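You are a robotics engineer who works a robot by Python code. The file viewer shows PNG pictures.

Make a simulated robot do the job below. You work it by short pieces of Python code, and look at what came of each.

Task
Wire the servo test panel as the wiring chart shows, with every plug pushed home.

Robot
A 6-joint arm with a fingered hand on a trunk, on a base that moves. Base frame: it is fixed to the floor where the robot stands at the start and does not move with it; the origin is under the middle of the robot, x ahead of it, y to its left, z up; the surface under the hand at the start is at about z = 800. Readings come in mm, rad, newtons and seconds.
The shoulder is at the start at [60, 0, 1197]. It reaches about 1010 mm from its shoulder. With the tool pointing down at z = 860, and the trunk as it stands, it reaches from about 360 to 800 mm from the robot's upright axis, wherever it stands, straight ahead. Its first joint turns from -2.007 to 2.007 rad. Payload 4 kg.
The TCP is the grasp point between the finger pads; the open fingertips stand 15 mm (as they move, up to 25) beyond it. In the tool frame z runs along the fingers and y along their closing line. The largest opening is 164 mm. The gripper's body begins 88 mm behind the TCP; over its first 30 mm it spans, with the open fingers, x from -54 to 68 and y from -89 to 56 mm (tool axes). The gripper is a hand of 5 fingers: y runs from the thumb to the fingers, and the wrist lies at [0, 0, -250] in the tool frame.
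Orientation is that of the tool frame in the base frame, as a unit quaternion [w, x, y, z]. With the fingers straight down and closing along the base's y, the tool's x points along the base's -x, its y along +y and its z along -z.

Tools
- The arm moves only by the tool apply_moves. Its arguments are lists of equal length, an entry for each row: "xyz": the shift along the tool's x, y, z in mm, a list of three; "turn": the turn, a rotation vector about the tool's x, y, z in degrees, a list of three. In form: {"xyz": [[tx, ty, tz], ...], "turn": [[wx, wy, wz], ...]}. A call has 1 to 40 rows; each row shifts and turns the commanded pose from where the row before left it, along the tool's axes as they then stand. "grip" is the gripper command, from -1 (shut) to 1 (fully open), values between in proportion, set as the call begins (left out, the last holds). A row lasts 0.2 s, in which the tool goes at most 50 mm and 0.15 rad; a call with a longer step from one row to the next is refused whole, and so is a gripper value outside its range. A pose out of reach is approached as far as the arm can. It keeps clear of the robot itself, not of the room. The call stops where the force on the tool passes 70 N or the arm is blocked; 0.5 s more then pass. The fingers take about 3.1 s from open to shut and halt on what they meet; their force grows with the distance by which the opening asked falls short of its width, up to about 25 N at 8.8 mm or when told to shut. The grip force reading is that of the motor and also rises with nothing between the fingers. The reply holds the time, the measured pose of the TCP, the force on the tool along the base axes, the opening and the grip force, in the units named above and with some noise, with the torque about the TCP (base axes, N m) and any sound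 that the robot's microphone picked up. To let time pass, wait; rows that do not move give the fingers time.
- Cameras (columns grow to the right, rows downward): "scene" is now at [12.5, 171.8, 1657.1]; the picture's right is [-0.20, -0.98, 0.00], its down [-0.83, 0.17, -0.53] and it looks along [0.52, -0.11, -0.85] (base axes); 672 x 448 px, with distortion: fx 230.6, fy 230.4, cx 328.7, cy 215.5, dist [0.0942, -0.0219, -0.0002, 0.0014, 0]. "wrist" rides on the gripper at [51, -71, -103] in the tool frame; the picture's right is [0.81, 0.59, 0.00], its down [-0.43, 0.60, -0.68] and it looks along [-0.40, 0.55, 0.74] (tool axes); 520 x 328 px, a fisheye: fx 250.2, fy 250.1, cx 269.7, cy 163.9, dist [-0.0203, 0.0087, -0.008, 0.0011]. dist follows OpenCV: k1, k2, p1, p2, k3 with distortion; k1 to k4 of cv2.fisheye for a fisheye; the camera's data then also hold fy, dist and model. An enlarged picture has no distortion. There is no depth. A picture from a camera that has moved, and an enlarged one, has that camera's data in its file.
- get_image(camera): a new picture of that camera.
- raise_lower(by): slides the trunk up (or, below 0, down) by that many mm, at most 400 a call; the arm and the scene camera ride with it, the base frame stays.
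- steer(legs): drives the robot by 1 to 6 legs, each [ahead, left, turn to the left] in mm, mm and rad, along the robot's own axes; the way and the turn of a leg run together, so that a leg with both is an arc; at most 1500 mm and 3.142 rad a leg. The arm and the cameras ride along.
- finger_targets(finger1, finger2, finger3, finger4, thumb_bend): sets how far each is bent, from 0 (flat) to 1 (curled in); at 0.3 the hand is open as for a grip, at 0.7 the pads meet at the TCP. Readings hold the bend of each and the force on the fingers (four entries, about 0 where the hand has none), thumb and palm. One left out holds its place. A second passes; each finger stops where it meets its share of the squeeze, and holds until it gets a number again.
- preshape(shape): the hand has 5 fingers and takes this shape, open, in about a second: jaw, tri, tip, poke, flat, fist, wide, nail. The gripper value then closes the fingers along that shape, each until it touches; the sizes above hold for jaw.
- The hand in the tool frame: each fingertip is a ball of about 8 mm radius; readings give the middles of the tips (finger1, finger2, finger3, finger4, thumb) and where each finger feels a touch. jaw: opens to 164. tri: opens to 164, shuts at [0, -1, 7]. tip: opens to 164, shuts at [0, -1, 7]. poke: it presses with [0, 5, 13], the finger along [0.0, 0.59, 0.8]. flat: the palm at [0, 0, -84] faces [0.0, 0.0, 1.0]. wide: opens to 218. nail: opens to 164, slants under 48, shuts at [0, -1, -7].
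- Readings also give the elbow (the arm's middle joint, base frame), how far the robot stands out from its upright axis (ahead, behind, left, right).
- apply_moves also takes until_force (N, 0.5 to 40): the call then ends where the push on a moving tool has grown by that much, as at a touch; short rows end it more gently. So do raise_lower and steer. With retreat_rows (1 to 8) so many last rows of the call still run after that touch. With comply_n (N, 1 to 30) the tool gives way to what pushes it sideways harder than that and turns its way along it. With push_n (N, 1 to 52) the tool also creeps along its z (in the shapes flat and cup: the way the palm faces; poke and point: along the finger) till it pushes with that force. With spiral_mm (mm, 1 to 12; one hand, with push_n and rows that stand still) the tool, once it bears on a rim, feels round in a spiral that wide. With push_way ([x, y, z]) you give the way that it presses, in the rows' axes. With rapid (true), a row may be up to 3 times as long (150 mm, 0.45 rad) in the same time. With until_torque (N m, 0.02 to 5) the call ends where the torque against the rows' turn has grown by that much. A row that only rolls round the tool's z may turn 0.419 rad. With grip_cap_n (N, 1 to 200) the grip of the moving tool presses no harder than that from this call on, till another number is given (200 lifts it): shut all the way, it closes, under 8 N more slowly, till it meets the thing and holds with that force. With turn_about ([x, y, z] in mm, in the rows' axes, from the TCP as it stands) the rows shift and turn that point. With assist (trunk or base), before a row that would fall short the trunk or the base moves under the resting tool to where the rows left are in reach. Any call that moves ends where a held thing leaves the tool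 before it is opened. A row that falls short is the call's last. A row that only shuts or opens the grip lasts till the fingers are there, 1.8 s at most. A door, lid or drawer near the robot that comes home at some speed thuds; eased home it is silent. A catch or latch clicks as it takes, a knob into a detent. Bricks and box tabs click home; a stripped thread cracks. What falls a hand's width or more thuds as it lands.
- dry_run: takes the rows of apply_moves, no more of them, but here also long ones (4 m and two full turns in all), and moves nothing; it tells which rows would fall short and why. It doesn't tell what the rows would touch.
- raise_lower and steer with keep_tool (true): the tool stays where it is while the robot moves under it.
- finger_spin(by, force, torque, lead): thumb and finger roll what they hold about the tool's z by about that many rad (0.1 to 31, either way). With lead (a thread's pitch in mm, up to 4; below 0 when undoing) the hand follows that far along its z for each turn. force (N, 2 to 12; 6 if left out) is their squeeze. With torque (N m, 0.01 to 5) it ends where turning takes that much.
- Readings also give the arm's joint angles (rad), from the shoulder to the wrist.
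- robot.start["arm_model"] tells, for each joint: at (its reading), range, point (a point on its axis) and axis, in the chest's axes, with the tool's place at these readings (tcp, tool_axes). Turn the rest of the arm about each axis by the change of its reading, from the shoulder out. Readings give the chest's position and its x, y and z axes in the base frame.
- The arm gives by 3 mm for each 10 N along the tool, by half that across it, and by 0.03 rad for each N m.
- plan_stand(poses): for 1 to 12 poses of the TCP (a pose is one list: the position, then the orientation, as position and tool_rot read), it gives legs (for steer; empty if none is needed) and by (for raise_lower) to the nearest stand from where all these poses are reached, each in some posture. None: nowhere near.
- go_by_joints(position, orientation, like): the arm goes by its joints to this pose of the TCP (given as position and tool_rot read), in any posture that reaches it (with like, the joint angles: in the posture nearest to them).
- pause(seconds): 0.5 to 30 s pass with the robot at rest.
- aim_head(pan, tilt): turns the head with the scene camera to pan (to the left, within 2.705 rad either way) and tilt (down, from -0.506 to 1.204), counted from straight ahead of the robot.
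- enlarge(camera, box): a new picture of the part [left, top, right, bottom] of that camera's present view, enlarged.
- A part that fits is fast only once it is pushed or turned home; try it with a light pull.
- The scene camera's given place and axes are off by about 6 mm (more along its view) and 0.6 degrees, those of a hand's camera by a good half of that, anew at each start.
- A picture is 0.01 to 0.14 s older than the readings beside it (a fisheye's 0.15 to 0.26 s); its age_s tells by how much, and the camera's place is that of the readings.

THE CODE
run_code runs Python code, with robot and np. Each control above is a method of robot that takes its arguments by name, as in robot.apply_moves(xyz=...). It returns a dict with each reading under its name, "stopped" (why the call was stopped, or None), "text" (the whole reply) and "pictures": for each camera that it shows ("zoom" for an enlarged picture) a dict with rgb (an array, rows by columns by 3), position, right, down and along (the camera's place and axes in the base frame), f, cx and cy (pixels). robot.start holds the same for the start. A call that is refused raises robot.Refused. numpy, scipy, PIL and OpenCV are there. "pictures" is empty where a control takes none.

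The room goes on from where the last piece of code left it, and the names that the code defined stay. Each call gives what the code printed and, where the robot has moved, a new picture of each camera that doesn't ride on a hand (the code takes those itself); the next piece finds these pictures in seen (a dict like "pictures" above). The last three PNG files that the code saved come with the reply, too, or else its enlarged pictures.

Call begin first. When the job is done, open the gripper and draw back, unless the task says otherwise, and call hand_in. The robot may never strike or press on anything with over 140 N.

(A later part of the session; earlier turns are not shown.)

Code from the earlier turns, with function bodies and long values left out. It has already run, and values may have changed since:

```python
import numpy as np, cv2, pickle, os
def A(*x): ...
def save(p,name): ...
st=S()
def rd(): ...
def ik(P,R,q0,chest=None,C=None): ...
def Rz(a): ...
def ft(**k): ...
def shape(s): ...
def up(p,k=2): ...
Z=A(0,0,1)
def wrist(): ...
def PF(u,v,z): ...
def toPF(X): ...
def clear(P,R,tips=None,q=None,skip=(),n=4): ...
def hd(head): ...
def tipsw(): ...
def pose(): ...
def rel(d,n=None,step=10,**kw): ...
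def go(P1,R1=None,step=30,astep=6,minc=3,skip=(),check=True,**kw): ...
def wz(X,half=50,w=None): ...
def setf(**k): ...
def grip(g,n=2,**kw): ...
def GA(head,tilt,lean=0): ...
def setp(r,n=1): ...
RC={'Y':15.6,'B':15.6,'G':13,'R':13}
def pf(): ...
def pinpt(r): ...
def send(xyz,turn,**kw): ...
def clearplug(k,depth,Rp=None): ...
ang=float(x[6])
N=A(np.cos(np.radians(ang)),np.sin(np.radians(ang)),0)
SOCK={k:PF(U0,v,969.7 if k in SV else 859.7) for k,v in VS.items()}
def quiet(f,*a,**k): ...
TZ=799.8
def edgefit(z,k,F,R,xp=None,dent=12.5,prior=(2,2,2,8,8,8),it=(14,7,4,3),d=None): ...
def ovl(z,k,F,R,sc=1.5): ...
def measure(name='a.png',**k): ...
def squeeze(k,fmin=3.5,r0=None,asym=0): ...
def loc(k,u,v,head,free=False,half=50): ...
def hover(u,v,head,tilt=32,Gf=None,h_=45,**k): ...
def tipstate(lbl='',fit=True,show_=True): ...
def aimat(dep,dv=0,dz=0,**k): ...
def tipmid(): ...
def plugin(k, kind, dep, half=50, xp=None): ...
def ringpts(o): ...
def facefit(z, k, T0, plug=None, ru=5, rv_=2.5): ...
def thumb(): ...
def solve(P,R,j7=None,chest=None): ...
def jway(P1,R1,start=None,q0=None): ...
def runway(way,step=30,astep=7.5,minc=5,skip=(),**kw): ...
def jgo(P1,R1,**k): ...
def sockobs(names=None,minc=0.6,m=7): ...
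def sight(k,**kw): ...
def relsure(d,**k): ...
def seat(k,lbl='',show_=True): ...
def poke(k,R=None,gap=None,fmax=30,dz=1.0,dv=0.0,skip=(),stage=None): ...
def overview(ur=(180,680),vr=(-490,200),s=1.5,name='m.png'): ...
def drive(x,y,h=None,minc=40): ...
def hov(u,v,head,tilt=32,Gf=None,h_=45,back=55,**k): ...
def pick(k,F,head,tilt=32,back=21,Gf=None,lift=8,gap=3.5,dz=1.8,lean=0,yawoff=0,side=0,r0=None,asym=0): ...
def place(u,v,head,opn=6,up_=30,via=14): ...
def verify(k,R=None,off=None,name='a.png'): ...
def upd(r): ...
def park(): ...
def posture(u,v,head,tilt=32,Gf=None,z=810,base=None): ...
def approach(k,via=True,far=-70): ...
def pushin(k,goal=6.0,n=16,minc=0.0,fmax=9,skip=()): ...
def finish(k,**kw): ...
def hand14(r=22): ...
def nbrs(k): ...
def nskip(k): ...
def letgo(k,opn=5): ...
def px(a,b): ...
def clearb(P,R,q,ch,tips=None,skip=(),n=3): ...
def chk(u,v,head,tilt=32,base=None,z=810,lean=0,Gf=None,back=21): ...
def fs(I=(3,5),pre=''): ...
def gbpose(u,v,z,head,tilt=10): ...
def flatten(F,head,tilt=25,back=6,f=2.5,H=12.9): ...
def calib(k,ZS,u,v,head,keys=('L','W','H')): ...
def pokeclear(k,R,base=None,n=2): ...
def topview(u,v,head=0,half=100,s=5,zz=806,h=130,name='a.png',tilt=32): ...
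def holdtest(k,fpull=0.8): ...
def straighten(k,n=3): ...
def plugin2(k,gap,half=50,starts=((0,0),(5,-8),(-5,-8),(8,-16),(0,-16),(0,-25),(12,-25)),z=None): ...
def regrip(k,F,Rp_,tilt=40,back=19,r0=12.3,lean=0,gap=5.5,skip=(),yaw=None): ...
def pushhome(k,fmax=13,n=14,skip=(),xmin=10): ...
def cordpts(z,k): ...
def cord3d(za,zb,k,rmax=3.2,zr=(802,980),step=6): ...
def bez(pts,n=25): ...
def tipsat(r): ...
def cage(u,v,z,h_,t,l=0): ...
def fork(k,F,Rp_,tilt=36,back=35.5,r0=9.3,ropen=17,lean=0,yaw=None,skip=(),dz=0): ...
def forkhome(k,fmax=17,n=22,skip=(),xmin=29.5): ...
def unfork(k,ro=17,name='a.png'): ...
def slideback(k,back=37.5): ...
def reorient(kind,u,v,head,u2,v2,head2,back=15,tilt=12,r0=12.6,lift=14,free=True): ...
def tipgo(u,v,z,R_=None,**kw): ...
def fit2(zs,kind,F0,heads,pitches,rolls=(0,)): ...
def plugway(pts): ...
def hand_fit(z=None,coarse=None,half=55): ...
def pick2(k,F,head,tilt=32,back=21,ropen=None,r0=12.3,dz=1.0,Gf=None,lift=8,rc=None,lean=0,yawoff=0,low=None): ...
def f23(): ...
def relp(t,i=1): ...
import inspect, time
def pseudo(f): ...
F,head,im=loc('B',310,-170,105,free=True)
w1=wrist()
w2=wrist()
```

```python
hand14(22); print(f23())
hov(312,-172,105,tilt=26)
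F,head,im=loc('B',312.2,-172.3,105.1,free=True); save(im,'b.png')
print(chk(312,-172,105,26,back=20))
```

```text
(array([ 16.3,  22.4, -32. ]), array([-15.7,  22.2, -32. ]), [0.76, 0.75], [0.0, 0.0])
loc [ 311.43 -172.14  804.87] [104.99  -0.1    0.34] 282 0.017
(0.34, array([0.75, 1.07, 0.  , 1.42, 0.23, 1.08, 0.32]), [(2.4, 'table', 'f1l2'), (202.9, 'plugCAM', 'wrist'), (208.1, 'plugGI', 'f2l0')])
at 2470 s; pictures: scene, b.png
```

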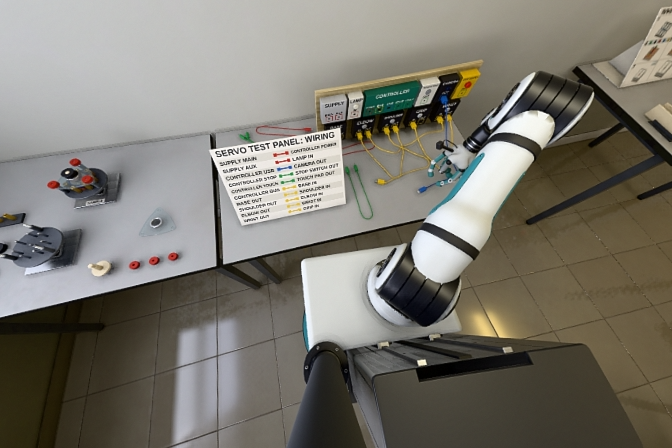

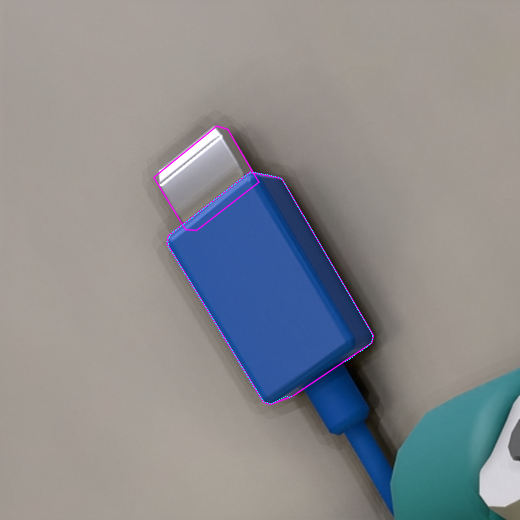

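```python
def down(k,F,head,tilt=32,back=21,ropen=None,dz=1.0,Gf=None,rc=None,lean=0,yawoff=0):
    Gf=Gf or GA; rc=rc or RC[k]; ropen=ropen or rc+3.6
    a=hd(head); Rg=Gf(head+yawoff,tilt,lean)
    G=A(F)-a*back; G[2]=TZ+10.5
    setp(ropen)
    Pg=G-Rg@pinpt(rc)
    go(Pg+Z*22,Rg); quiet(go,Pg+Z*4.5,Rg,check=False,step=5,until_force=4)
    quiet(rel,-Z*10,step=0.8,until_force=1.5)
    zs=[toPF(t)[2] for t in tipsw()][0:4:3]; print('touch z',np.round(zs,1),pf(),end=' ')
    if min(zs)>TZ+12.8: print('stands on something'); return None
    relsure(Z*1.5); rd()
    z=wz(A(F)-a*10,55); st.z0=z
    F_,R_,inf=edgefit(z,k,F,Rz(ang+head),prior=(3,3,1.5,1,3,4))
    P,R=pose(); d=R_.T@(F_-(P+R@pinpt(rc))); print('pre',d,inf['n'],inf['rms'])
    if inf['n']<70 or np.linalg.norm(F_-F)>5:
        F_=A(F); R_=Rz(ang+head); c=np.zeros(3)
    else:
        c=a*np.clip(d[0]-back,-3,3)+np.cross(Z,a)*np.clip(d[1]-0.5,-2,2)
    relsure(c+Z*(dz-1.5),n=2,filt=0)
    return F_,R_
o=down('B',F,head,tilt=26,back=20.5,dz=1.2)
rd(); z=wz(A(F)-hd(head)*14,55)
F_,R_,inf=edgefit(z,'B',o[0],o[1],prior=(3,3,1.5,1,3,4))
P,R=pose(); print(R_.T@(F_-(P+R@pinpt(15.6))),inf['n'])
save(ovl(z,'B',F_,R_),'a.png')
```

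```text
touch z [808.3 809.2] (0.3, 0.4) pre [21.18  0.68 -5.27] 286 0.02
[20.27 -0.17 -4.04] 286
at 2479 s; pictures: scene, a.png
```

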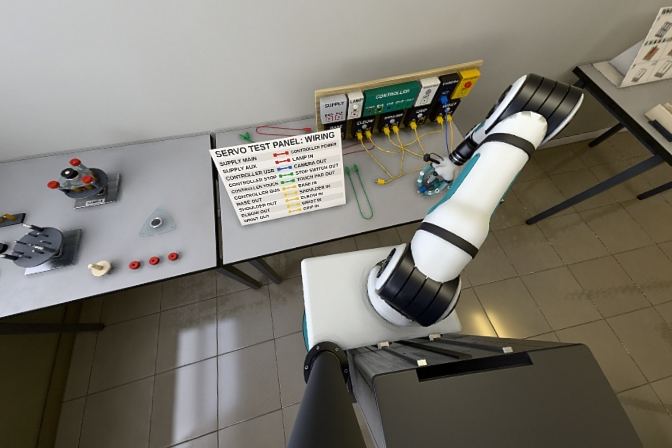

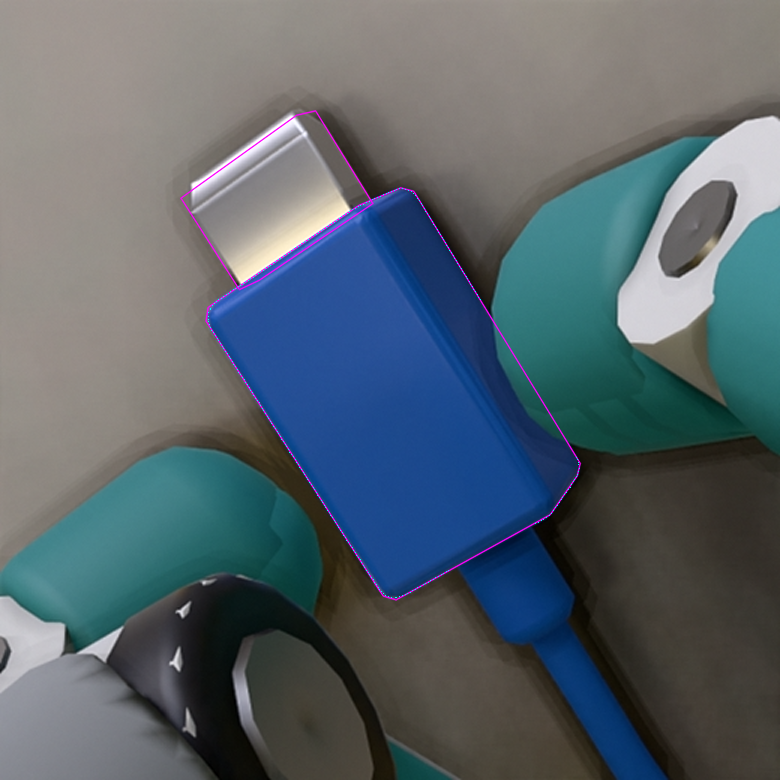

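```python
setf(f2=45,f3=45)
setf(f1=12.3,f4=12.3,f2=19.5,f3=19.5); print(st.r['finger forces'],relp(26,1),relp(26,2))
for i in range(4):
    rd(); print(st.r['finger forces'],relp(26,1),relp(26,2),st.r['fingertips'][0],st.r['fingertips'][3],st.r['mean force'])
P,R=pose(); st.k='B'; st.Rh=R.T@R_; st.Fh=R.T@(F_-P)
im=measure()
```

```text
[8.4, 0.1, 0.1, 9.7, 0.0, 0.0] [ 6.4 17.6 14.8] [-5.6 17.  13.1]
[8.1, 0.1, 0.1, 10.0, 0.1, 0.1] [ 6.  17.2 14. ] [-7.  16.5 12.6] [13.7, -4.0, 8.6] [-13.6, -3.3, 8.5] [-1.02, 0.85, 4.72]
[8.2, 0.1, 0.0, 9.9, 0.0, 0.0] [ 6.  17.2 14. ] [-7.  16.5 12.6] [13.7, -4.0, 8.6] [-13.6, -3.3, 8.5] [-0.91, 0.48, 4.48]
[8.2, 0.0, 0.0, 9.9, 0.1, 0.1] [ 6.  17.2 14. ] [-7.  16.5 12.6] [13.7, -4.0, 8.6] [-13.6, -3.3, 8.5] [-0.75, 0.24, 4.62]
[8.1, 0.0, 0.0, 9.9, 0.0, 0.1] [ 6.  17.2 14. ] [-7.  16.5 12.6] [13.7, -4.0, 8.6] [-13.6, -3.3, 8.5] [-0.98, 0.55, 4.4]
plug [ 312.49 -172.17  803.9 ] hpr [103.4    0.35   0.62] from pinch [20.08  0.28 -3.73] n 154 0.021 F (8.1, 9.9)
at 2483 s; pictures: scene, a.png
```

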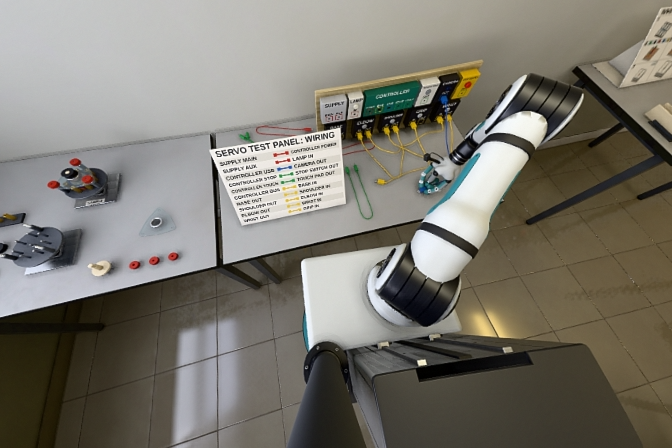

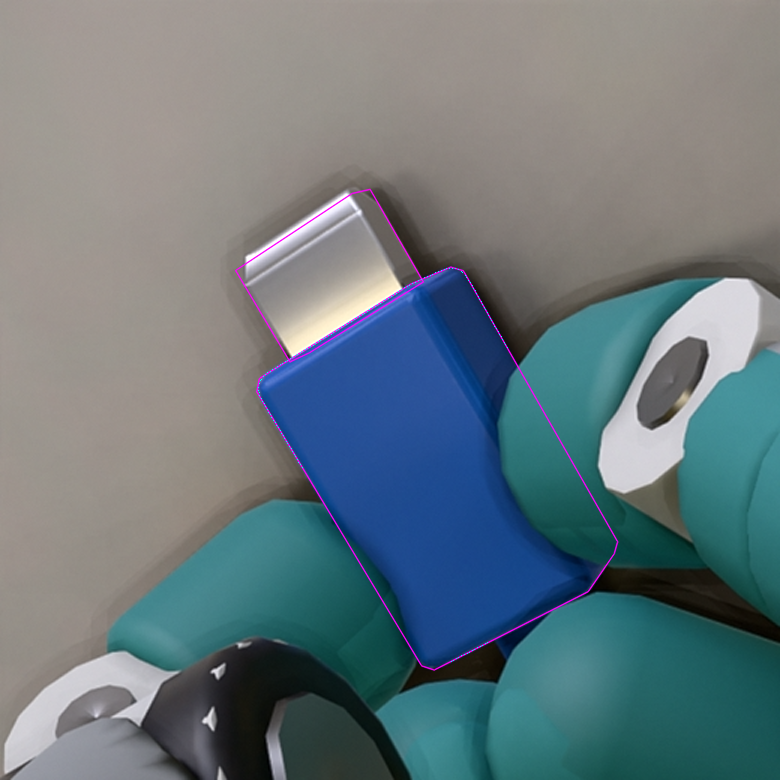

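```python
setf(f2=18,f3=18); print(st.r['finger forces'],relp(26,1),relp(26,2))
for i in range(3):
    rd(); print(st.r['finger forces'],relp(26,1),relp(26,2),st.r['fingertips'][0],st.r['fingertips'][3],st.r['mean force'])
im=measure()
```

```text
[3.7, 0.0, 10.7, 3.8, 0.0, 0.0] [ 5.6 13.9  6.2] [-6.4 13.1  6.2]
[6.6, 11.9, 13.3, 5.8, 0.0, 0.0] [ 6.8 14.4  4.4] [-4.9 14.7  4.2] [14.1, -3.1, 7.6] [-14.7, -3.9, 9.0] [-1.57, -2.49, 10.06]
[6.6, 11.8, 13.2, 5.9, 0.0, 0.0] [ 6.8 14.4  4.4] [-4.9 14.7  4.2] [14.1, -3.1, 7.6] [-14.7, -3.9, 9.0] [-1.26, -2.54, 9.91]
[6.6, 11.8, 13.2, 5.9, 0.0, 0.0] [ 6.8 14.4  4.4] [-4.9 14.7  4.2] [14.1, -3.1, 7.6] [-14.7, -3.9, 9.0] [-1.42, -2.63, 10.24]
plug [ 311.83 -170.82  804.57] hpr [103.18 -10.09  -1.2 ] from pinch [20.86  0.53 -7.09] n 87 0.02 F (6.6, 5.9)
at 2486 s; pictures: scene, a.png
```

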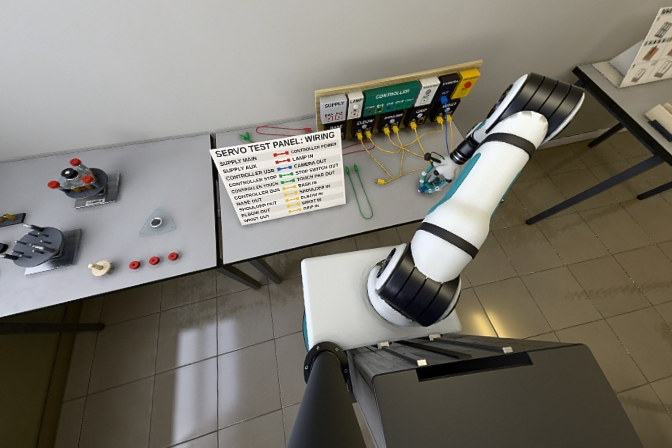

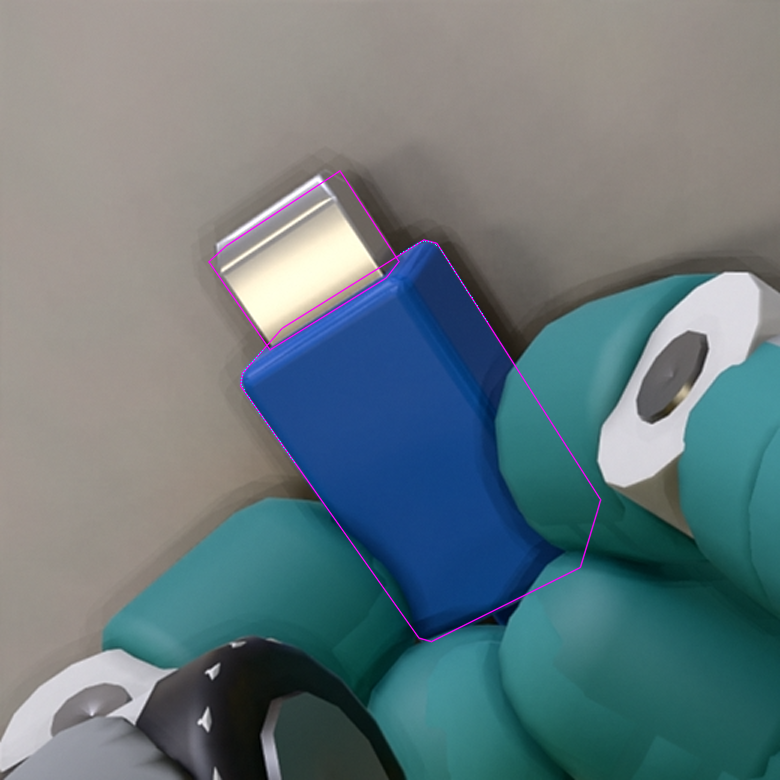

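```python
relsure(Z*1.5,n=2,filt=0)
setf(f1=20,f4=20,f2=30,f3=30); print(st.r['finger forces'],relp(26,1),relp(26,2),st.r['ft_force'])
rel(Z*50,step=10); rd()
hand14(19.2)
def trace(r2,pre=None,t=26,n=7):
    if pre: setf(f2=pre,f3=pre)
    setf(f2=r2,f3=r2); t0=st.r['time'] if 'time' in st.r else 0
    print(r2,pre,relp(t,1),relp(t,2))
    for i in range(n):
        time.sleep(0.15); r=robot.get_image(camera='wrist'); upd(r)
        print('   %.2f'%((st.r['time'] if 'time' in st.r else 0)-t0),relp(t,1),relp(t,2))
print(st.r.keys())
trace(24,45)
```

```text
[0.0, 2.9, 2.4, 0.1, 0.1, 0.0] [15.1 25.3 -4.8] [-14.2  26.4  -3.8] [0.2, 0.5, 4.9]
STOPPED: stopped in row 3: the held thing left the tool; the commanded pose is now the measured one
dict_keys(['stopped', 'text', 'time', 'position', 'tool_rot', 'ft_force', 'mean force', 'wrist_torque', 'width', 'grip_force', 'shape', 'bend', 'finger forces', 'fingertips', 'joint angles', 'elbow', 'trunk travel left (down, up)', 'robot x, y, heading', 'stands out', 'chest position', 'chest axes', 'head pan, tilt', 'pictures'])
24 45 [ 7.1 19.6  8.6] [-7.4 18.3 10.1]
   0.00 [ 7.1 19.6  8.6] [-7.4 18.3 10.1]
   0.00 [ 7.1 19.6  8.6] [-7.4 18.3 10.1]
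   0.00 [ 7.1 19.6  8.6] [-7.4 18.3 10.1]
   0.00 [ 7.1 19.6  8.6] [-7.4 18.3 10.1]
   0.00 [ 7.1 19.6  8.6] [-7.4 18.3 10.1]
   0.00 [ 7.1 19.6  8.6] [-7.4 18.3 10.1]
   0.00 [ 7.1 19.6  8.6] [-7.4 18.3 10.1]
at 2500 s; pictures: scene
```

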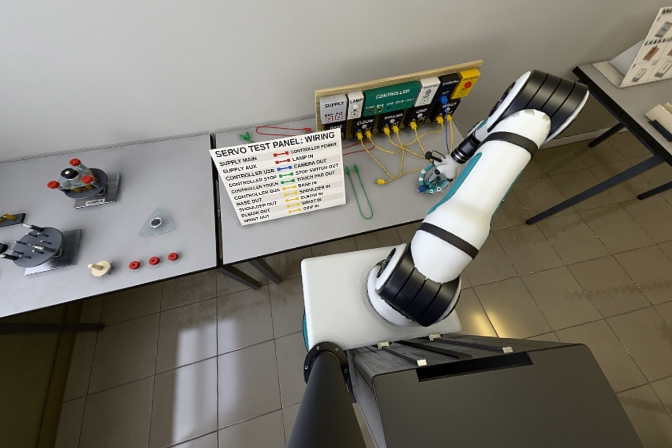

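```python
rd(); print([np.round(toPF(t),1) for t in tipsw()], st.r['finger forces'], relp(26,1),relp(26,2))
relsure(Z*40,step=10); rd()
hand14(19.2)
hov(312,-172,105,tilt=26)
F,head,im=loc('B',312.2,-172.3,104,free=True); save(im,'b.png')
r=robot.get_image(camera='wrist'); print(r.keys(), r['text'][:300])
```

```text
[array([ 334.8, -186.4,  822.7]), array([ 329.4, -208. ,  821.7]), array([ 311.8, -213.5,  823.7]), array([ 297. , -195.6,  822.2]), array([ 328.7, -240.5,  849.9])] [0.0, 0.0, 0.0, 0.0, 0.0, 0.0] [ 9.3 18.9  1.1] [-9.1 19.7  3.1]
loc [ 315.07 -171.34  804.97] [101.    -0.33   0.21] 288 0.02
dict_keys(['stopped', 'text', 'taken', 'pictures']) taken
at 2511 s; pictures: scene, b.png
```

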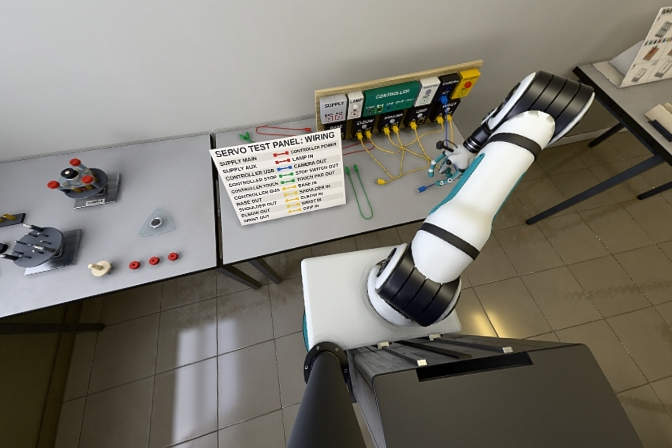

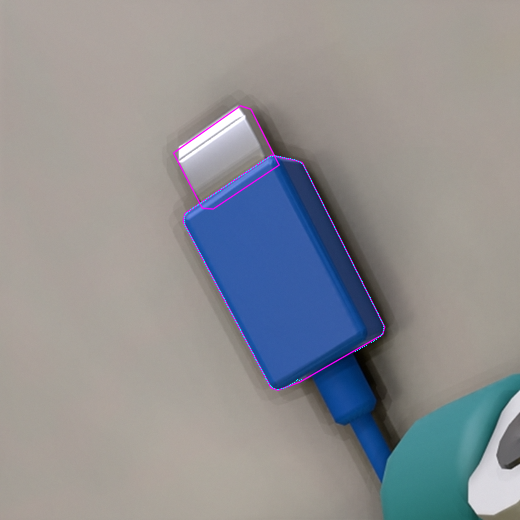

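```python
setp(14.3)
for t in (26,30,34):
  for xr in (14.5,17):
    R=GA(0,t); Rp0=Rz(ang)
    P=SOCK['USB']-N*xr+Z*3.7-R@pinpt(14.3)
    q,e,m=ik(P,R,st.r['joint angles'])
    print(t,xr,round(m,2),clear(P,R,None,q))
relsure(Z*25); 
def rehearse(pre,wait,r2,t=28):
    hand14(19.2)
    setf(f2=pre,f3=pre)
    if wait: upd(robot.pause(seconds=wait))
    a=(relp(t,1),relp(t,2))
    setf(f1=14.3,f4=14.3,f2=r2,f3=r2); print(pre,wait,r2,a,'->',relp(t,1),relp(t,2))
rehearse(45,0.7,24); rehearse(30,0.7,24); rehearse(36,0.8,22)
```

```text
26 14.5 0.6 [(-1.5, 'upper', 'f5l0'), (30.5, 'board', 'f5l0'), (36.6, 'lower', 'f4l2'), (58.2, 'knob', 'f1l2')]
26 17 0.61 [(1.0, 'upper', 'f5l0'), (33.0, 'board', 'f5l0'), (37.4, 'lower', 'f4l2'), (58.5, 'knob', 'f1l2')]
30 14.5 0.77 [(2.0, 'upper', 'f5l0'), (34.0, 'board', 'f5l0'), (36.6, 'lower', 'f4l2'), (58.1, 'knob', 'f1l2')]
30 17 0.78 [(4.5, 'upper', 'f5l0'), (36.5, 'board', 'f5l0'), (37.4, 'lower', 'f4l2'), (58.5, 'knob', 'f1l2')]
34 14.5 0.94 [(5.5, 'upper', 'f5l0'), (36.6, 'lower', 'f4l2'), (37.5, 'board', 'f5l0'), (58.0, 'knob', 'f1l2')]
34 17 0.93 [(8.0, 'upper', 'f5l0'), (37.5, 'lower', 'f4l2'), (40.0, 'board', 'f5l0'), (58.4, 'knob', 'f1l2')]
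45 0.7 24 (array([14.4, 31.2,  4.6]), array([-15. ,  32. ,   4.7])) -> [10.2 20.2 -1. ] [-9.9 20.1 -1.2]
30 0.7 24 (array([ 7.6, 24.7, 10.1]), array([-8.2, 24. , 12.5])) -> [11.4 20.7 -4.5] [-10.2  20.8  -3.8]
36 0.8 22 (array([11.4, 27.4,  5.9]), array([-12.1,  26.6,   6.2])) -> [ 9.8 18.3 -2.9] [-9.5 19.2 -2.3]
at 2546 s; pictures: scene
```

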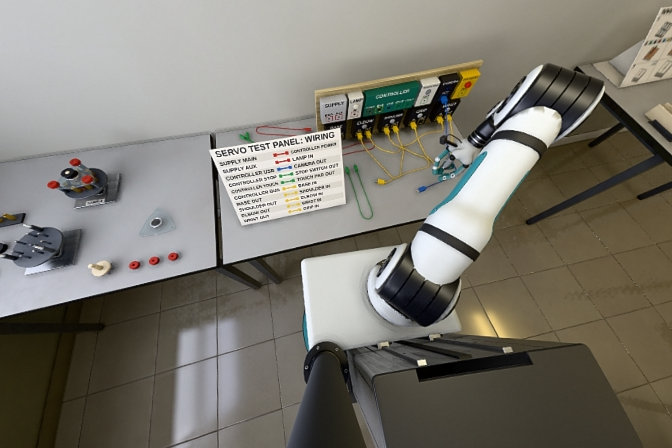

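```python
hand14(19.2)
print(chk(315,-171,101,31,back=17))
hov(315,-171,101,tilt=31)
F,head,im=loc('B',315,-171.3,101,free=True)
o=down('B',F,head,tilt=31,back=17,dz=1.3)
def close4(k,o,t,wait=0.65,r2=23,r0=12.3):
    setf(f2=45,f3=45); upd(robot.pause(seconds=wait))
    setf(f1=r0,f4=r0,f2=r2,f3=r2); print(st.r['finger forces'],relp(t,1),relp(t,2))
    for i in range(2):
        rd(); print(st.r['finger forces'],relp(t,1),relp(t,2),st.r['fingertips'][0],st.r['fingertips'][3],st.r['mean force'])
    P,R=pose(); st.k=k; st.Rh=R.T@o[1]; st.Fh=R.T@(o[0]-P)
    return measure()
if o: close4('B',o,31)
```

```text
(0.25, array([0.78, 1.11, 0.  , 1.36, 0.28, 1.17, 0.34]), [(0.9, 'table', 'f2l1'), (202.6, 'plugCAM', 'wrist'), (212.6, 'plugGI', 'f2l0')])
loc [ 315.11 -169.89  805.04] [101.02   0.22   0.44] 280 0.021
touch z [809.4 810.2] (0.7, 0.5) pre [15.35 -0.18 -3.16] 295 0.039
[2.8, 4.0, 4.1, 2.7, 0.1, 0.1] [11.9 24.4 -0.9] [-12.7  24.6  -1.4]
[5.7, 5.8, 6.0, 5.7, 0.0, 0.0] [15.4 25.3 -3.5] [-14.6  25.8  -4. ] [14.6, -4.6, 7.0] [-14.2, -3.6, 8.0] [-0.44, 0.91, 10.29]
[7.6, 8.2, 7.2, 7.6, 0.0, 0.1] [15.3 25.8 -5.1] [-15.3  25.7  -5. ] [14.4, -4.5, 8.3] [-14.2, -3.6, 8.0] [-0.39, 0.99, 13.06]
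plug [ 315.98 -171.14  803.59] hpr [100.61   0.57   0.95] from pinch [16.89  0.18 -4.27] n 126 0.018 F (7.6, 7.6)
at 2567 s; pictures: scene, a.png
```

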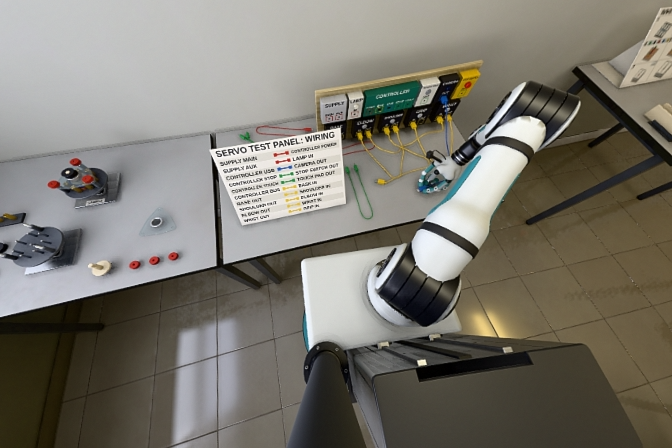

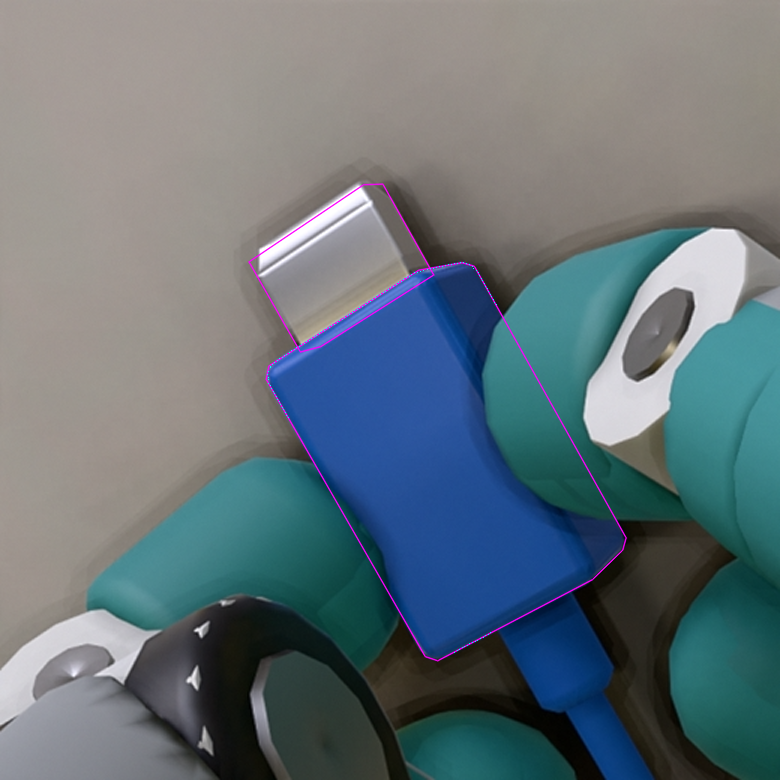

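```python
for i in range(6):
    r=rel(Z*3,n=1,filt=0); rd()
    print(st.r['finger forces'][:4],relp(31,1),relp(31,2),st.r['fingertips'][0],st.r['fingertips'][3],st.r['mean force'])
im=measure()
```

```text
[8.6, 6.1, 7.0, 8.6] [15.6 27.5 -6.6] [-14.8  27.8  -7.6] [14.4, -4.5, 8.3] [-14.2, -3.6, 8.0] [-2.02, 3.09, 13.19]
[6.9, 0.6, 1.0, 7.0] [20.5 22.9 -5.8] [-20.2  22.3  -6.3] [14.4, -4.5, 8.3] [-14.5, -4.1, 7.1] [0.08, -0.42, 1.58]
[2.9, 0.0, 0.0, 2.9] [17.6 25.4 -7.2] [-17.   26.1  -6. ] [13.5, -4.2, 7.9] [-14.6, -3.2, 8.8] [0.16, 0.24, 1.79]
[9.2, 0.1, 0.0, 9.2] [15.5 27.2 -8.4] [-16.9  25.9  -8.1] [14.3, -1.9, 8.5] [-13.7, -4.4, 8.3] [0.13, 0.35, 0.01]
[7.7, 0.1, 0.0, 7.8] [15.5 27.2 -8.4] [-16.9  25.9  -8.1] [13.1, -2.8, 7.2] [-13.7, -4.0, 7.0] [-0.02, 0.09, -0.58]
[7.6, 0.0, 0.1, 7.8] [15.5 27.2 -8.4] [-16.9  25.9  -8.1] [13.1, -2.8, 7.2] [-13.7, -4.0, 7.0] [-0.02, 0.1, 0.25]
plug [ 316.09 -172.48  821.43] hpr [99.97  3.15  2.98] from pinch [16.88 -0.05 -4.23] n 128 0.021 F (7.6, 7.8)
at 2574 s; pictures: scene, a.png
```

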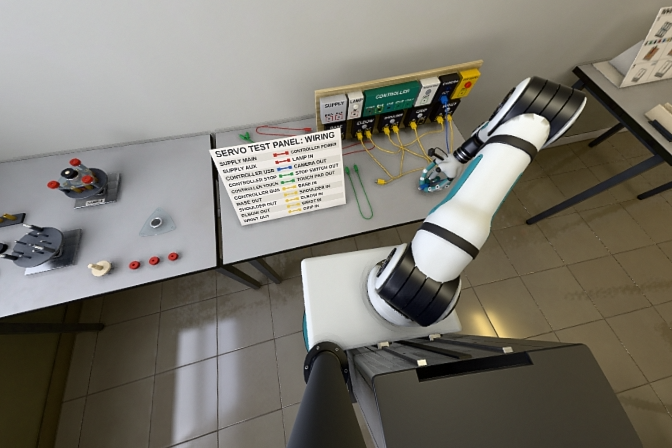

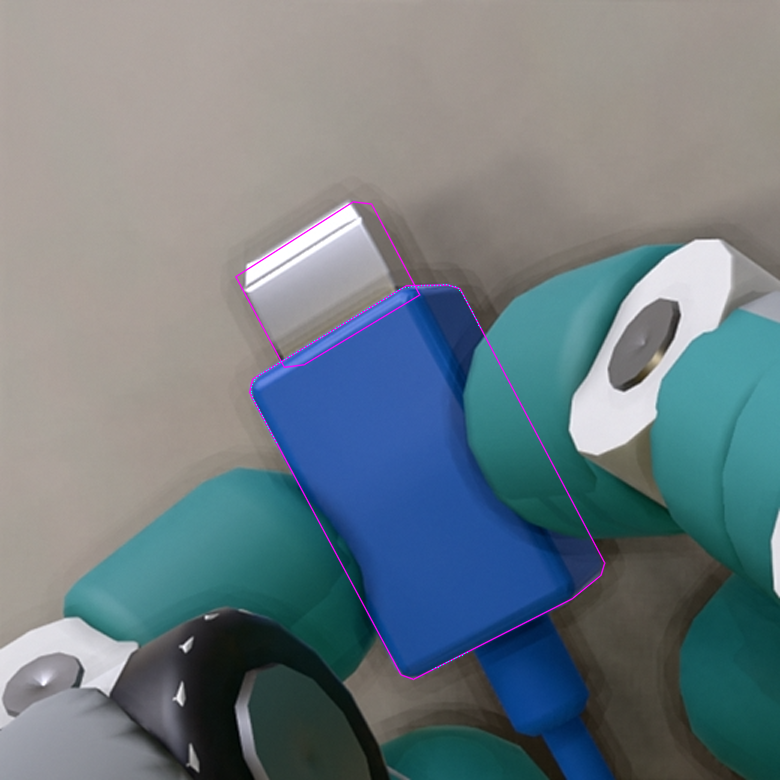

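```python
def fst(t): print(st.r['finger forces'][:4],relp(t,1),relp(t,2),st.r['fingertips'][0],st.r['fingertips'][3],st.r.get('mean force'))
setf(f2=17,f3=17); fst(31)
for i in range(3): rd(); fst(31)
im=measure()
```

```text
[2.5, 1.6, 2.8, 1.5] [ 9.3 16.3 -7.3] [-9.8 15.9 -5.9] [13.1, -2.8, 7.2] [-15.1, -5.0, 8.3] [0.0, 0.2, 0.28]
[3.9, 0.7, 1.1, 3.9] [  9.7  16.5 -10.2] [-8.5 15.1 -8.9] [13.4, -0.1, 6.9] [-12.6, -4.4, 7.1] [-0.31, -0.04, -0.04]
[3.2, 0.5, 0.0, 4.3] [ 13.8  18.9 -10.4] [-13.6  17.8 -10.1] [12.8, -10.7, 7.7] [-12.4, -4.0, 8.1] [0.04, 0.22, -0.24]
[3.7, 0.5, 0.1, 4.4] [ 12.7  18.1 -11.1] [-11.2  18.   -8.1] [12.1, -9.7, 6.8] [-12.3, -2.9, 8.1] [0.14, 0.03, 0.27]
BAD FIT 0 0.061
plug [ 316.09 -172.48  821.43] hpr [99.97  3.15  2.98] from pinch [14.28  0.04 -5.59] n 0 0.061 F (3.7, 4.4)
at 2577 s; pictures: scene, a.png
```

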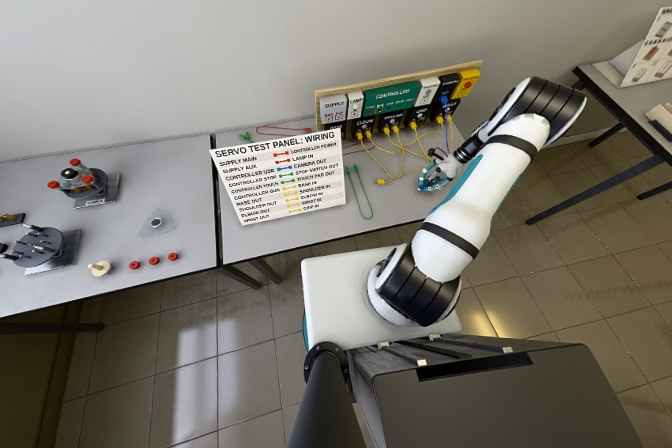

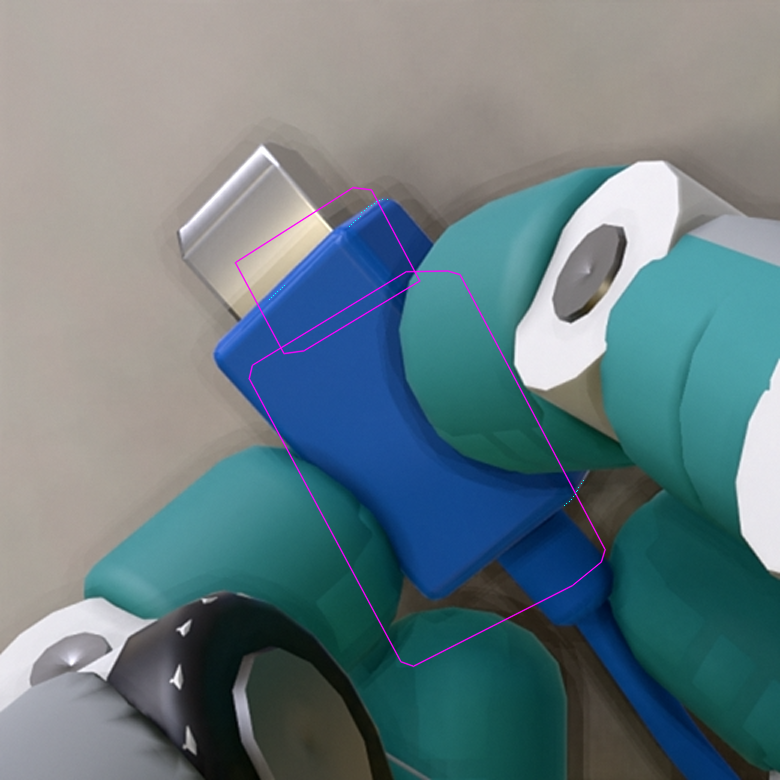

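```python
r=quiet(rel,-Z*14,step=1.5,until_force=2)
print([np.round(toPF(t),1) for t in tipsw()][:4])
setf(f1=21,f4=21,f2=28,f3=28)
relsure(Z*110,step=15); rd()
print(toPF(pose()[0]))
for s_ in ('nail','tip'):
    shape(s_); rd()
    for g in (-0.5,-0.7,-0.85):
        grip(g,n=8); rd(); print(s_,g,st.r['width'],st.r['fingertips'],st.r['bend'])
    if s_=='nail': w=wrist(); save(up(w,2),'w.png')
```

```text
[array([ 331.7, -189.1,  815.6]), array([ 330.5, -201.8,  808.2]), array([ 310.1, -205.4,  807.6]), array([ 307. , -190.4,  818.5])]
[ 319.85 -194.27  931.6 ]
nail -0.5 40.6 [[112.6, -37.4, -10.0], [17.1, 22.7, -7.0], [-15.8, 23.4, -6.5], [-112.6, -36.4, -11.1], [0.0, -29.7, -7.6]] [0.0, 0.65, 0.65, 0.0, 0.54]
nail -0.7 25.1 [[111.8, -35.5, -8.9], [12.4, 16.5, -7.9], [-11.8, 15.6, -7.5], [-113.0, -37.7, -11.1], [0.3, -21.0, -7.7]] [0.0, 0.7, 0.7, 0.0, 0.58]
nail -0.85 11.9 [[106.4, -34.8, -5.0], [8.2, 11.2, -8.9], [-7.5, 10.8, -7.8], [-112.1, -36.8, -11.4], [-0.6, -14.1, -7.2]] [0.11, 0.73, 0.73, 0.0, 0.61]
tip -0.5 41.2 [[111.3, -35.8, -9.6], [16.7, 23.8, 7.2], [-17.2, 23.2, 5.8], [-112.1, -36.8, -11.4], [0.1, -28.5, 6.3]] [0.0, 0.6, 0.6, 0.0, 0.6]
tip -0.7 25.0 [[113.2, -37.8, -10.5], [10.9, 16.5, 7.3], [-12.5, 16.3, 6.6], [-111.0, -36.2, -8.9], [0.4, -20.4, 6.1]] [0.0, 0.64, 0.64, 0.0, 0.64]
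tip -0.85 12.3 [[111.5, -36.4, -8.9], [8.7, 10.7, 6.7], [-8.3, 12.1, 7.0], [-112.7, -35.8, -10.8], [-0.1, -14.0, 7.1]] [0.0, 0.67, 0.67, 0.0, 0.67]
at 2607 s; pictures: scene, w.png
```

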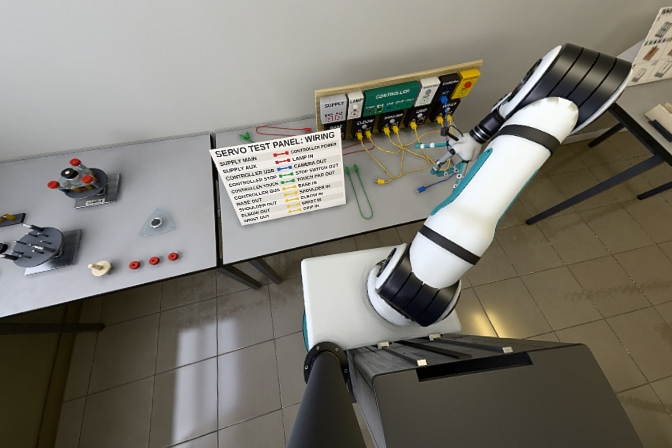

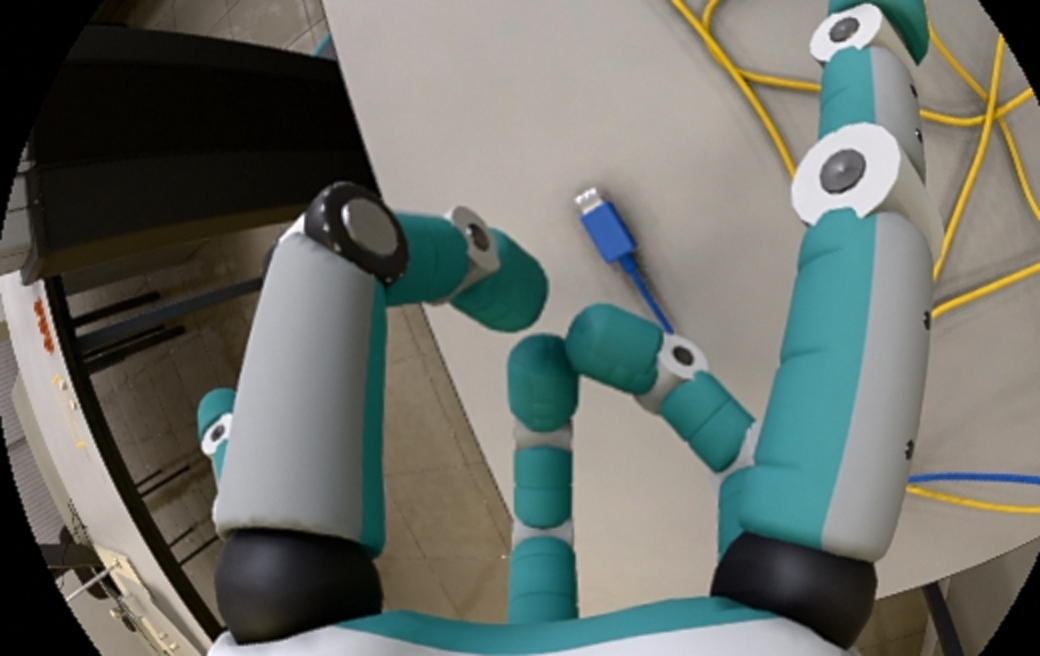

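```python
shape('nail'); rd()
for i in range(3): ft(thumb_bend=1.0)
for i in range(2): setf(f1=30,f4=30,f2=15,f3=15)
rd(); print(st.r['fingertips'],st.r['bend'],st.r['finger forces'])
t0=st.r['time']
r=send([[0,0,-0.5]],[[0,0,0]],grip=-0.85); print(st.r['time']-t0,st.r['fingertips'],st.r['shape'])
ft(thumb_bend=1.0,finger1=0.6,finger4=0.6); print(st.r['fingertips'],st.r['finger forces'])
for i in range(2): rd(); print(st.r['fingertips'],relp(31,1),relp(31,2))
```

```text
[[31.3, -9.7, 7.9], [9.9, 13.1, 6.7], [-9.9, 13.3, 6.7], [-28.6, -9.3, 5.6], [0.3, 27.5, -40.1]] [0.58, 0.66, 0.66, 0.59, 1.0] [0.0, 0.0, 0.0, 0.0, 0.0, 0.1]
1.0 [[111.6, -36.1, -10.1], [8.5, 11.3, -7.0], [-7.4, 11.8, -6.7], [-113.1, -35.9, -10.5], [-0.1, -13.6, -7.0]] nail
[[75.0, -23.7, 11.2], [9.0, 11.7, -7.5], [-8.0, 11.7, -6.1], [-71.9, -22.2, 10.8], [0.0, 24.1, -34.0]] [0.0, 0.1, 0.0, 0.0, 0.0, 0.0]
[[49.1, -16.1, 13.2], [7.9, 11.4, -7.3], [-8.0, 11.7, -6.1], [-46.9, -15.0, 13.8], [0.0, 28.4, -39.6]] [ 7.9 21.5  4.7] [-8.  21.1  3.5]
[[34.1, -10.9, 11.4], [7.9, 11.4, -7.3], [-8.0, 11.7, -6.1], [-32.1, -9.8, 9.9], [0.0, 28.4, -39.6]] [ 7.9 21.5  4.7] [-8.  21.1  3.5]
at 2618 s; pictures: scene
```

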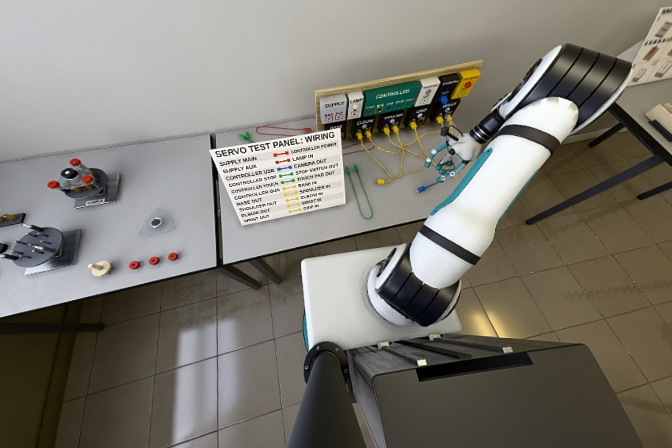

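```python
setp(22); rd(); print(st.r['fingertips'],st.r['bend'])
for t in (31,34,37,40): print(t,relp(t,1),relp(t,2),chk(315,-170,108,t,back=13))
hov(315,-170,105,tilt=33)
F,head,im=loc('B',316,-168,110,free=True); save(im,'b.png')
w=wrist(); save(up(w,2),'w.png')
```

```text
[[20.9, -7.3, 6.0], [7.9, 11.4, -7.3], [-8.0, 11.7, -6.1], [-20.8, -6.9, 6.6], [0.0, 28.4, -39.6]] [0.63, 0.72, 0.72, 0.63, 1.0]
31 [ 7.9 21.5  4.7] [-8.  21.1  3.5] (0.22, array([0.75, 1.12, 0.  , 1.34, 0.23, 1.19, 0.28]), [(-5.4, 'table', 'f3l1'), (186.5, 'plugCAM', 'wrist'), (199.4, 'cam', 'wrist')])
34 [ 7.9 21.7  3.6] [-8.  21.3  2.4] (0.15, array([0.75, 1.16, 0.  , 1.28, 0.24, 1.26, 0.28]), [(-6.9, 'table', 'f3l1'), (181.2, 'plugCAM', 'wrist'), (195.5, 'cam', 'wrist')])
37 [ 7.9 21.9  2.4] [-8.  21.4  1.3] (0.08, array([0.76, 1.2 , 0.  , 1.21, 0.25, 1.34, 0.28]), [(-8.5, 'table', 'f3l1'), (176.5, 'plugCAM', 'wrist'), (192.2, 'cam', 'wrist')])
40 [ 7.9 22.   1.3] [-8.  21.4  0.2] (0.01, array([0.77, 1.25, 0.  , 1.15, 0.26, 1.41, 0.27]), [(-10.0, 'table', 'f3l1'), (172.1, 'plugCAM', 'wrist'), (189.0, 'cam', 'wrist')])
loc [ 314.77 -168.27  805.36] [101.97   0.09   0.56] 281 0.021
at 2621 s; pictures: scene, b.png, w.png
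```

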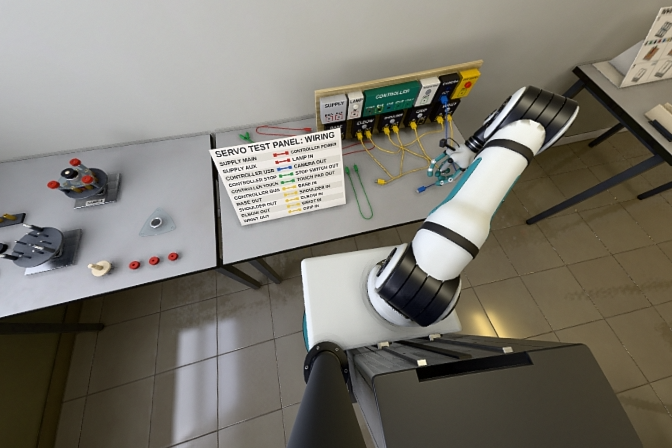

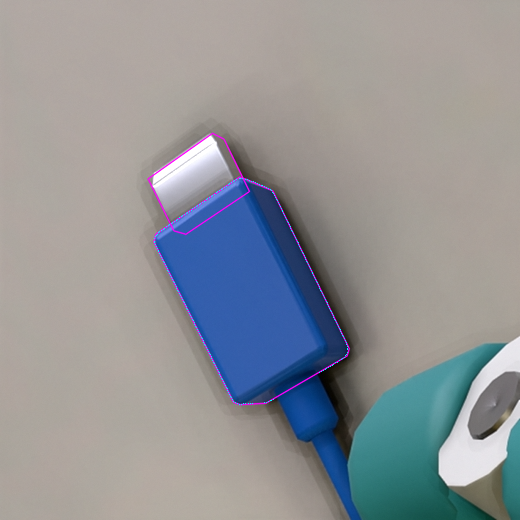

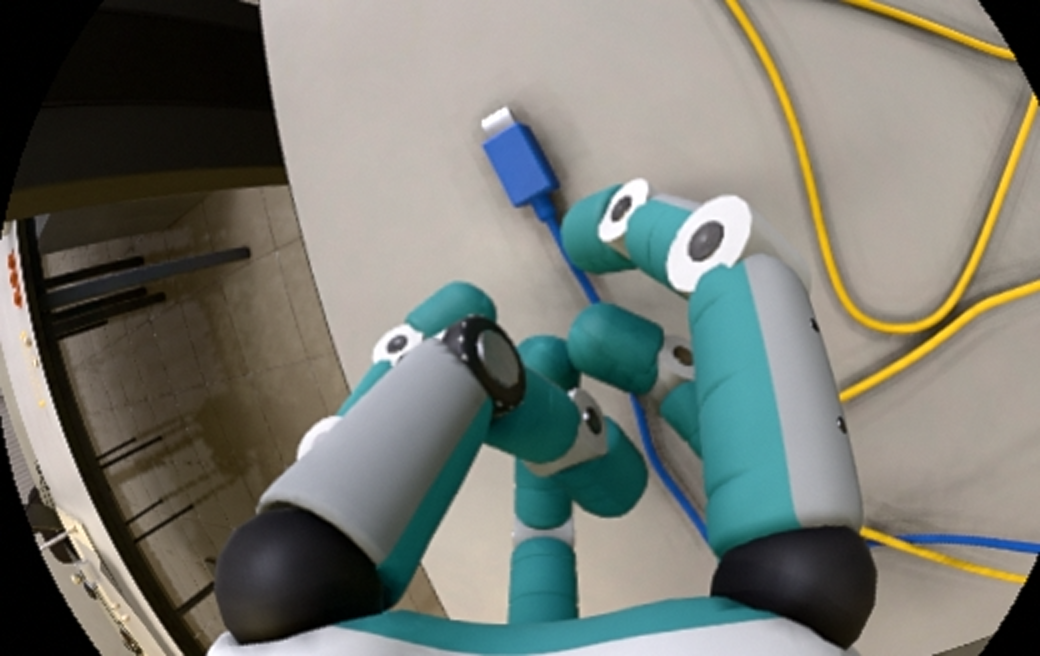

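```python
def touchtest(u,v,hh_,t):
    Rg=GA(hh_,t); Pg=PF(u,v,TZ+10.5)-Rg@pinpt(20)
    go(Pg+Z*25,Rg); quiet(go,Pg+Z*13,Rg,check=False,step=5,until_force=3)
    quiet(rel,-Z*18,step=0.8,until_force=1.5); rd()
    print(t,[round(toPF(x)[2]-TZ,1) for x in tipsw()],st.r['finger forces'], [k for k in st.r if 'touch' in k])
    relsure(Z*20)
touchtest(270,-110,70,34)
touchtest(270,-110,70,28)
```

```text
34 [np.float64(12.9), np.float64(13.5), np.float64(12.4), np.float64(12.3), np.float64(30.9)] [0.1, 0.8, 0.5, 0.0, 0.0, 0.1] ['touch']
28 [np.float64(10.5), np.float64(14.1), np.float64(12.9), np.float64(10.8), np.float64(34.6)] [0.7, 0.0, 0.0, 0.0, 0.0, 0.0] ['touch']
at 2638 s; pictures: scene
```

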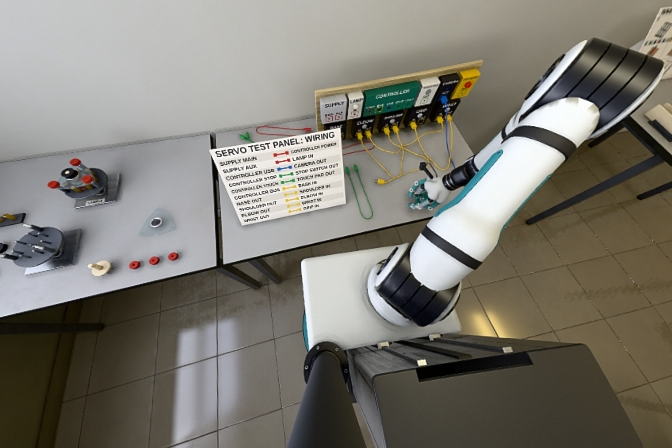

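```python
print(pseudo(park)); print(pseudo(overview))
relsure(Z*60,step=20)
park(); overview(ur=(230,680),vr=(-490,100),s=2.0)
```

```text
rel N neg 40 * Z 70 * + 20 ('step',) ()2 st .r 'robot x, y, heading' [] unpack_s =>X, Y =>H toPF X, Y 0 tup3 ()1 =>b
  jgo PF b 0 [] 500 + b 1 [] 440 - 1100 ()3 GA -20 30 ()2 ()2 ret None
  swap
  scene ()0 =>sc proj sc, ur get_iter u v swap lis0 swap get_iter for_iter =>u, vr get_iter get_iter for_iter =>v PF u, v 800 ()3 list_app J end_for J end_for swap =>v =>u ()2 =>uv max uv None None sli2 0 tup2 [] .min|self ()0 0 ()2 max uv None None sli2 1 tup2 [] .min|self ()0 25 - 0 ()2 min uv None None sli2 0 tup2 [] .max|self ()0 672 ()2 min uv None None sli2 1 tup2 [] .max|self ()0 448 ()2 lis4 =>b swap =>v =>u reraise
  zoom 'scene' b ()2 =>z tmap z 804 ur, vr s 50 True ()7 =>img save img, name ()2 z ret
at 2644 s; pictures: scene, m.png
```

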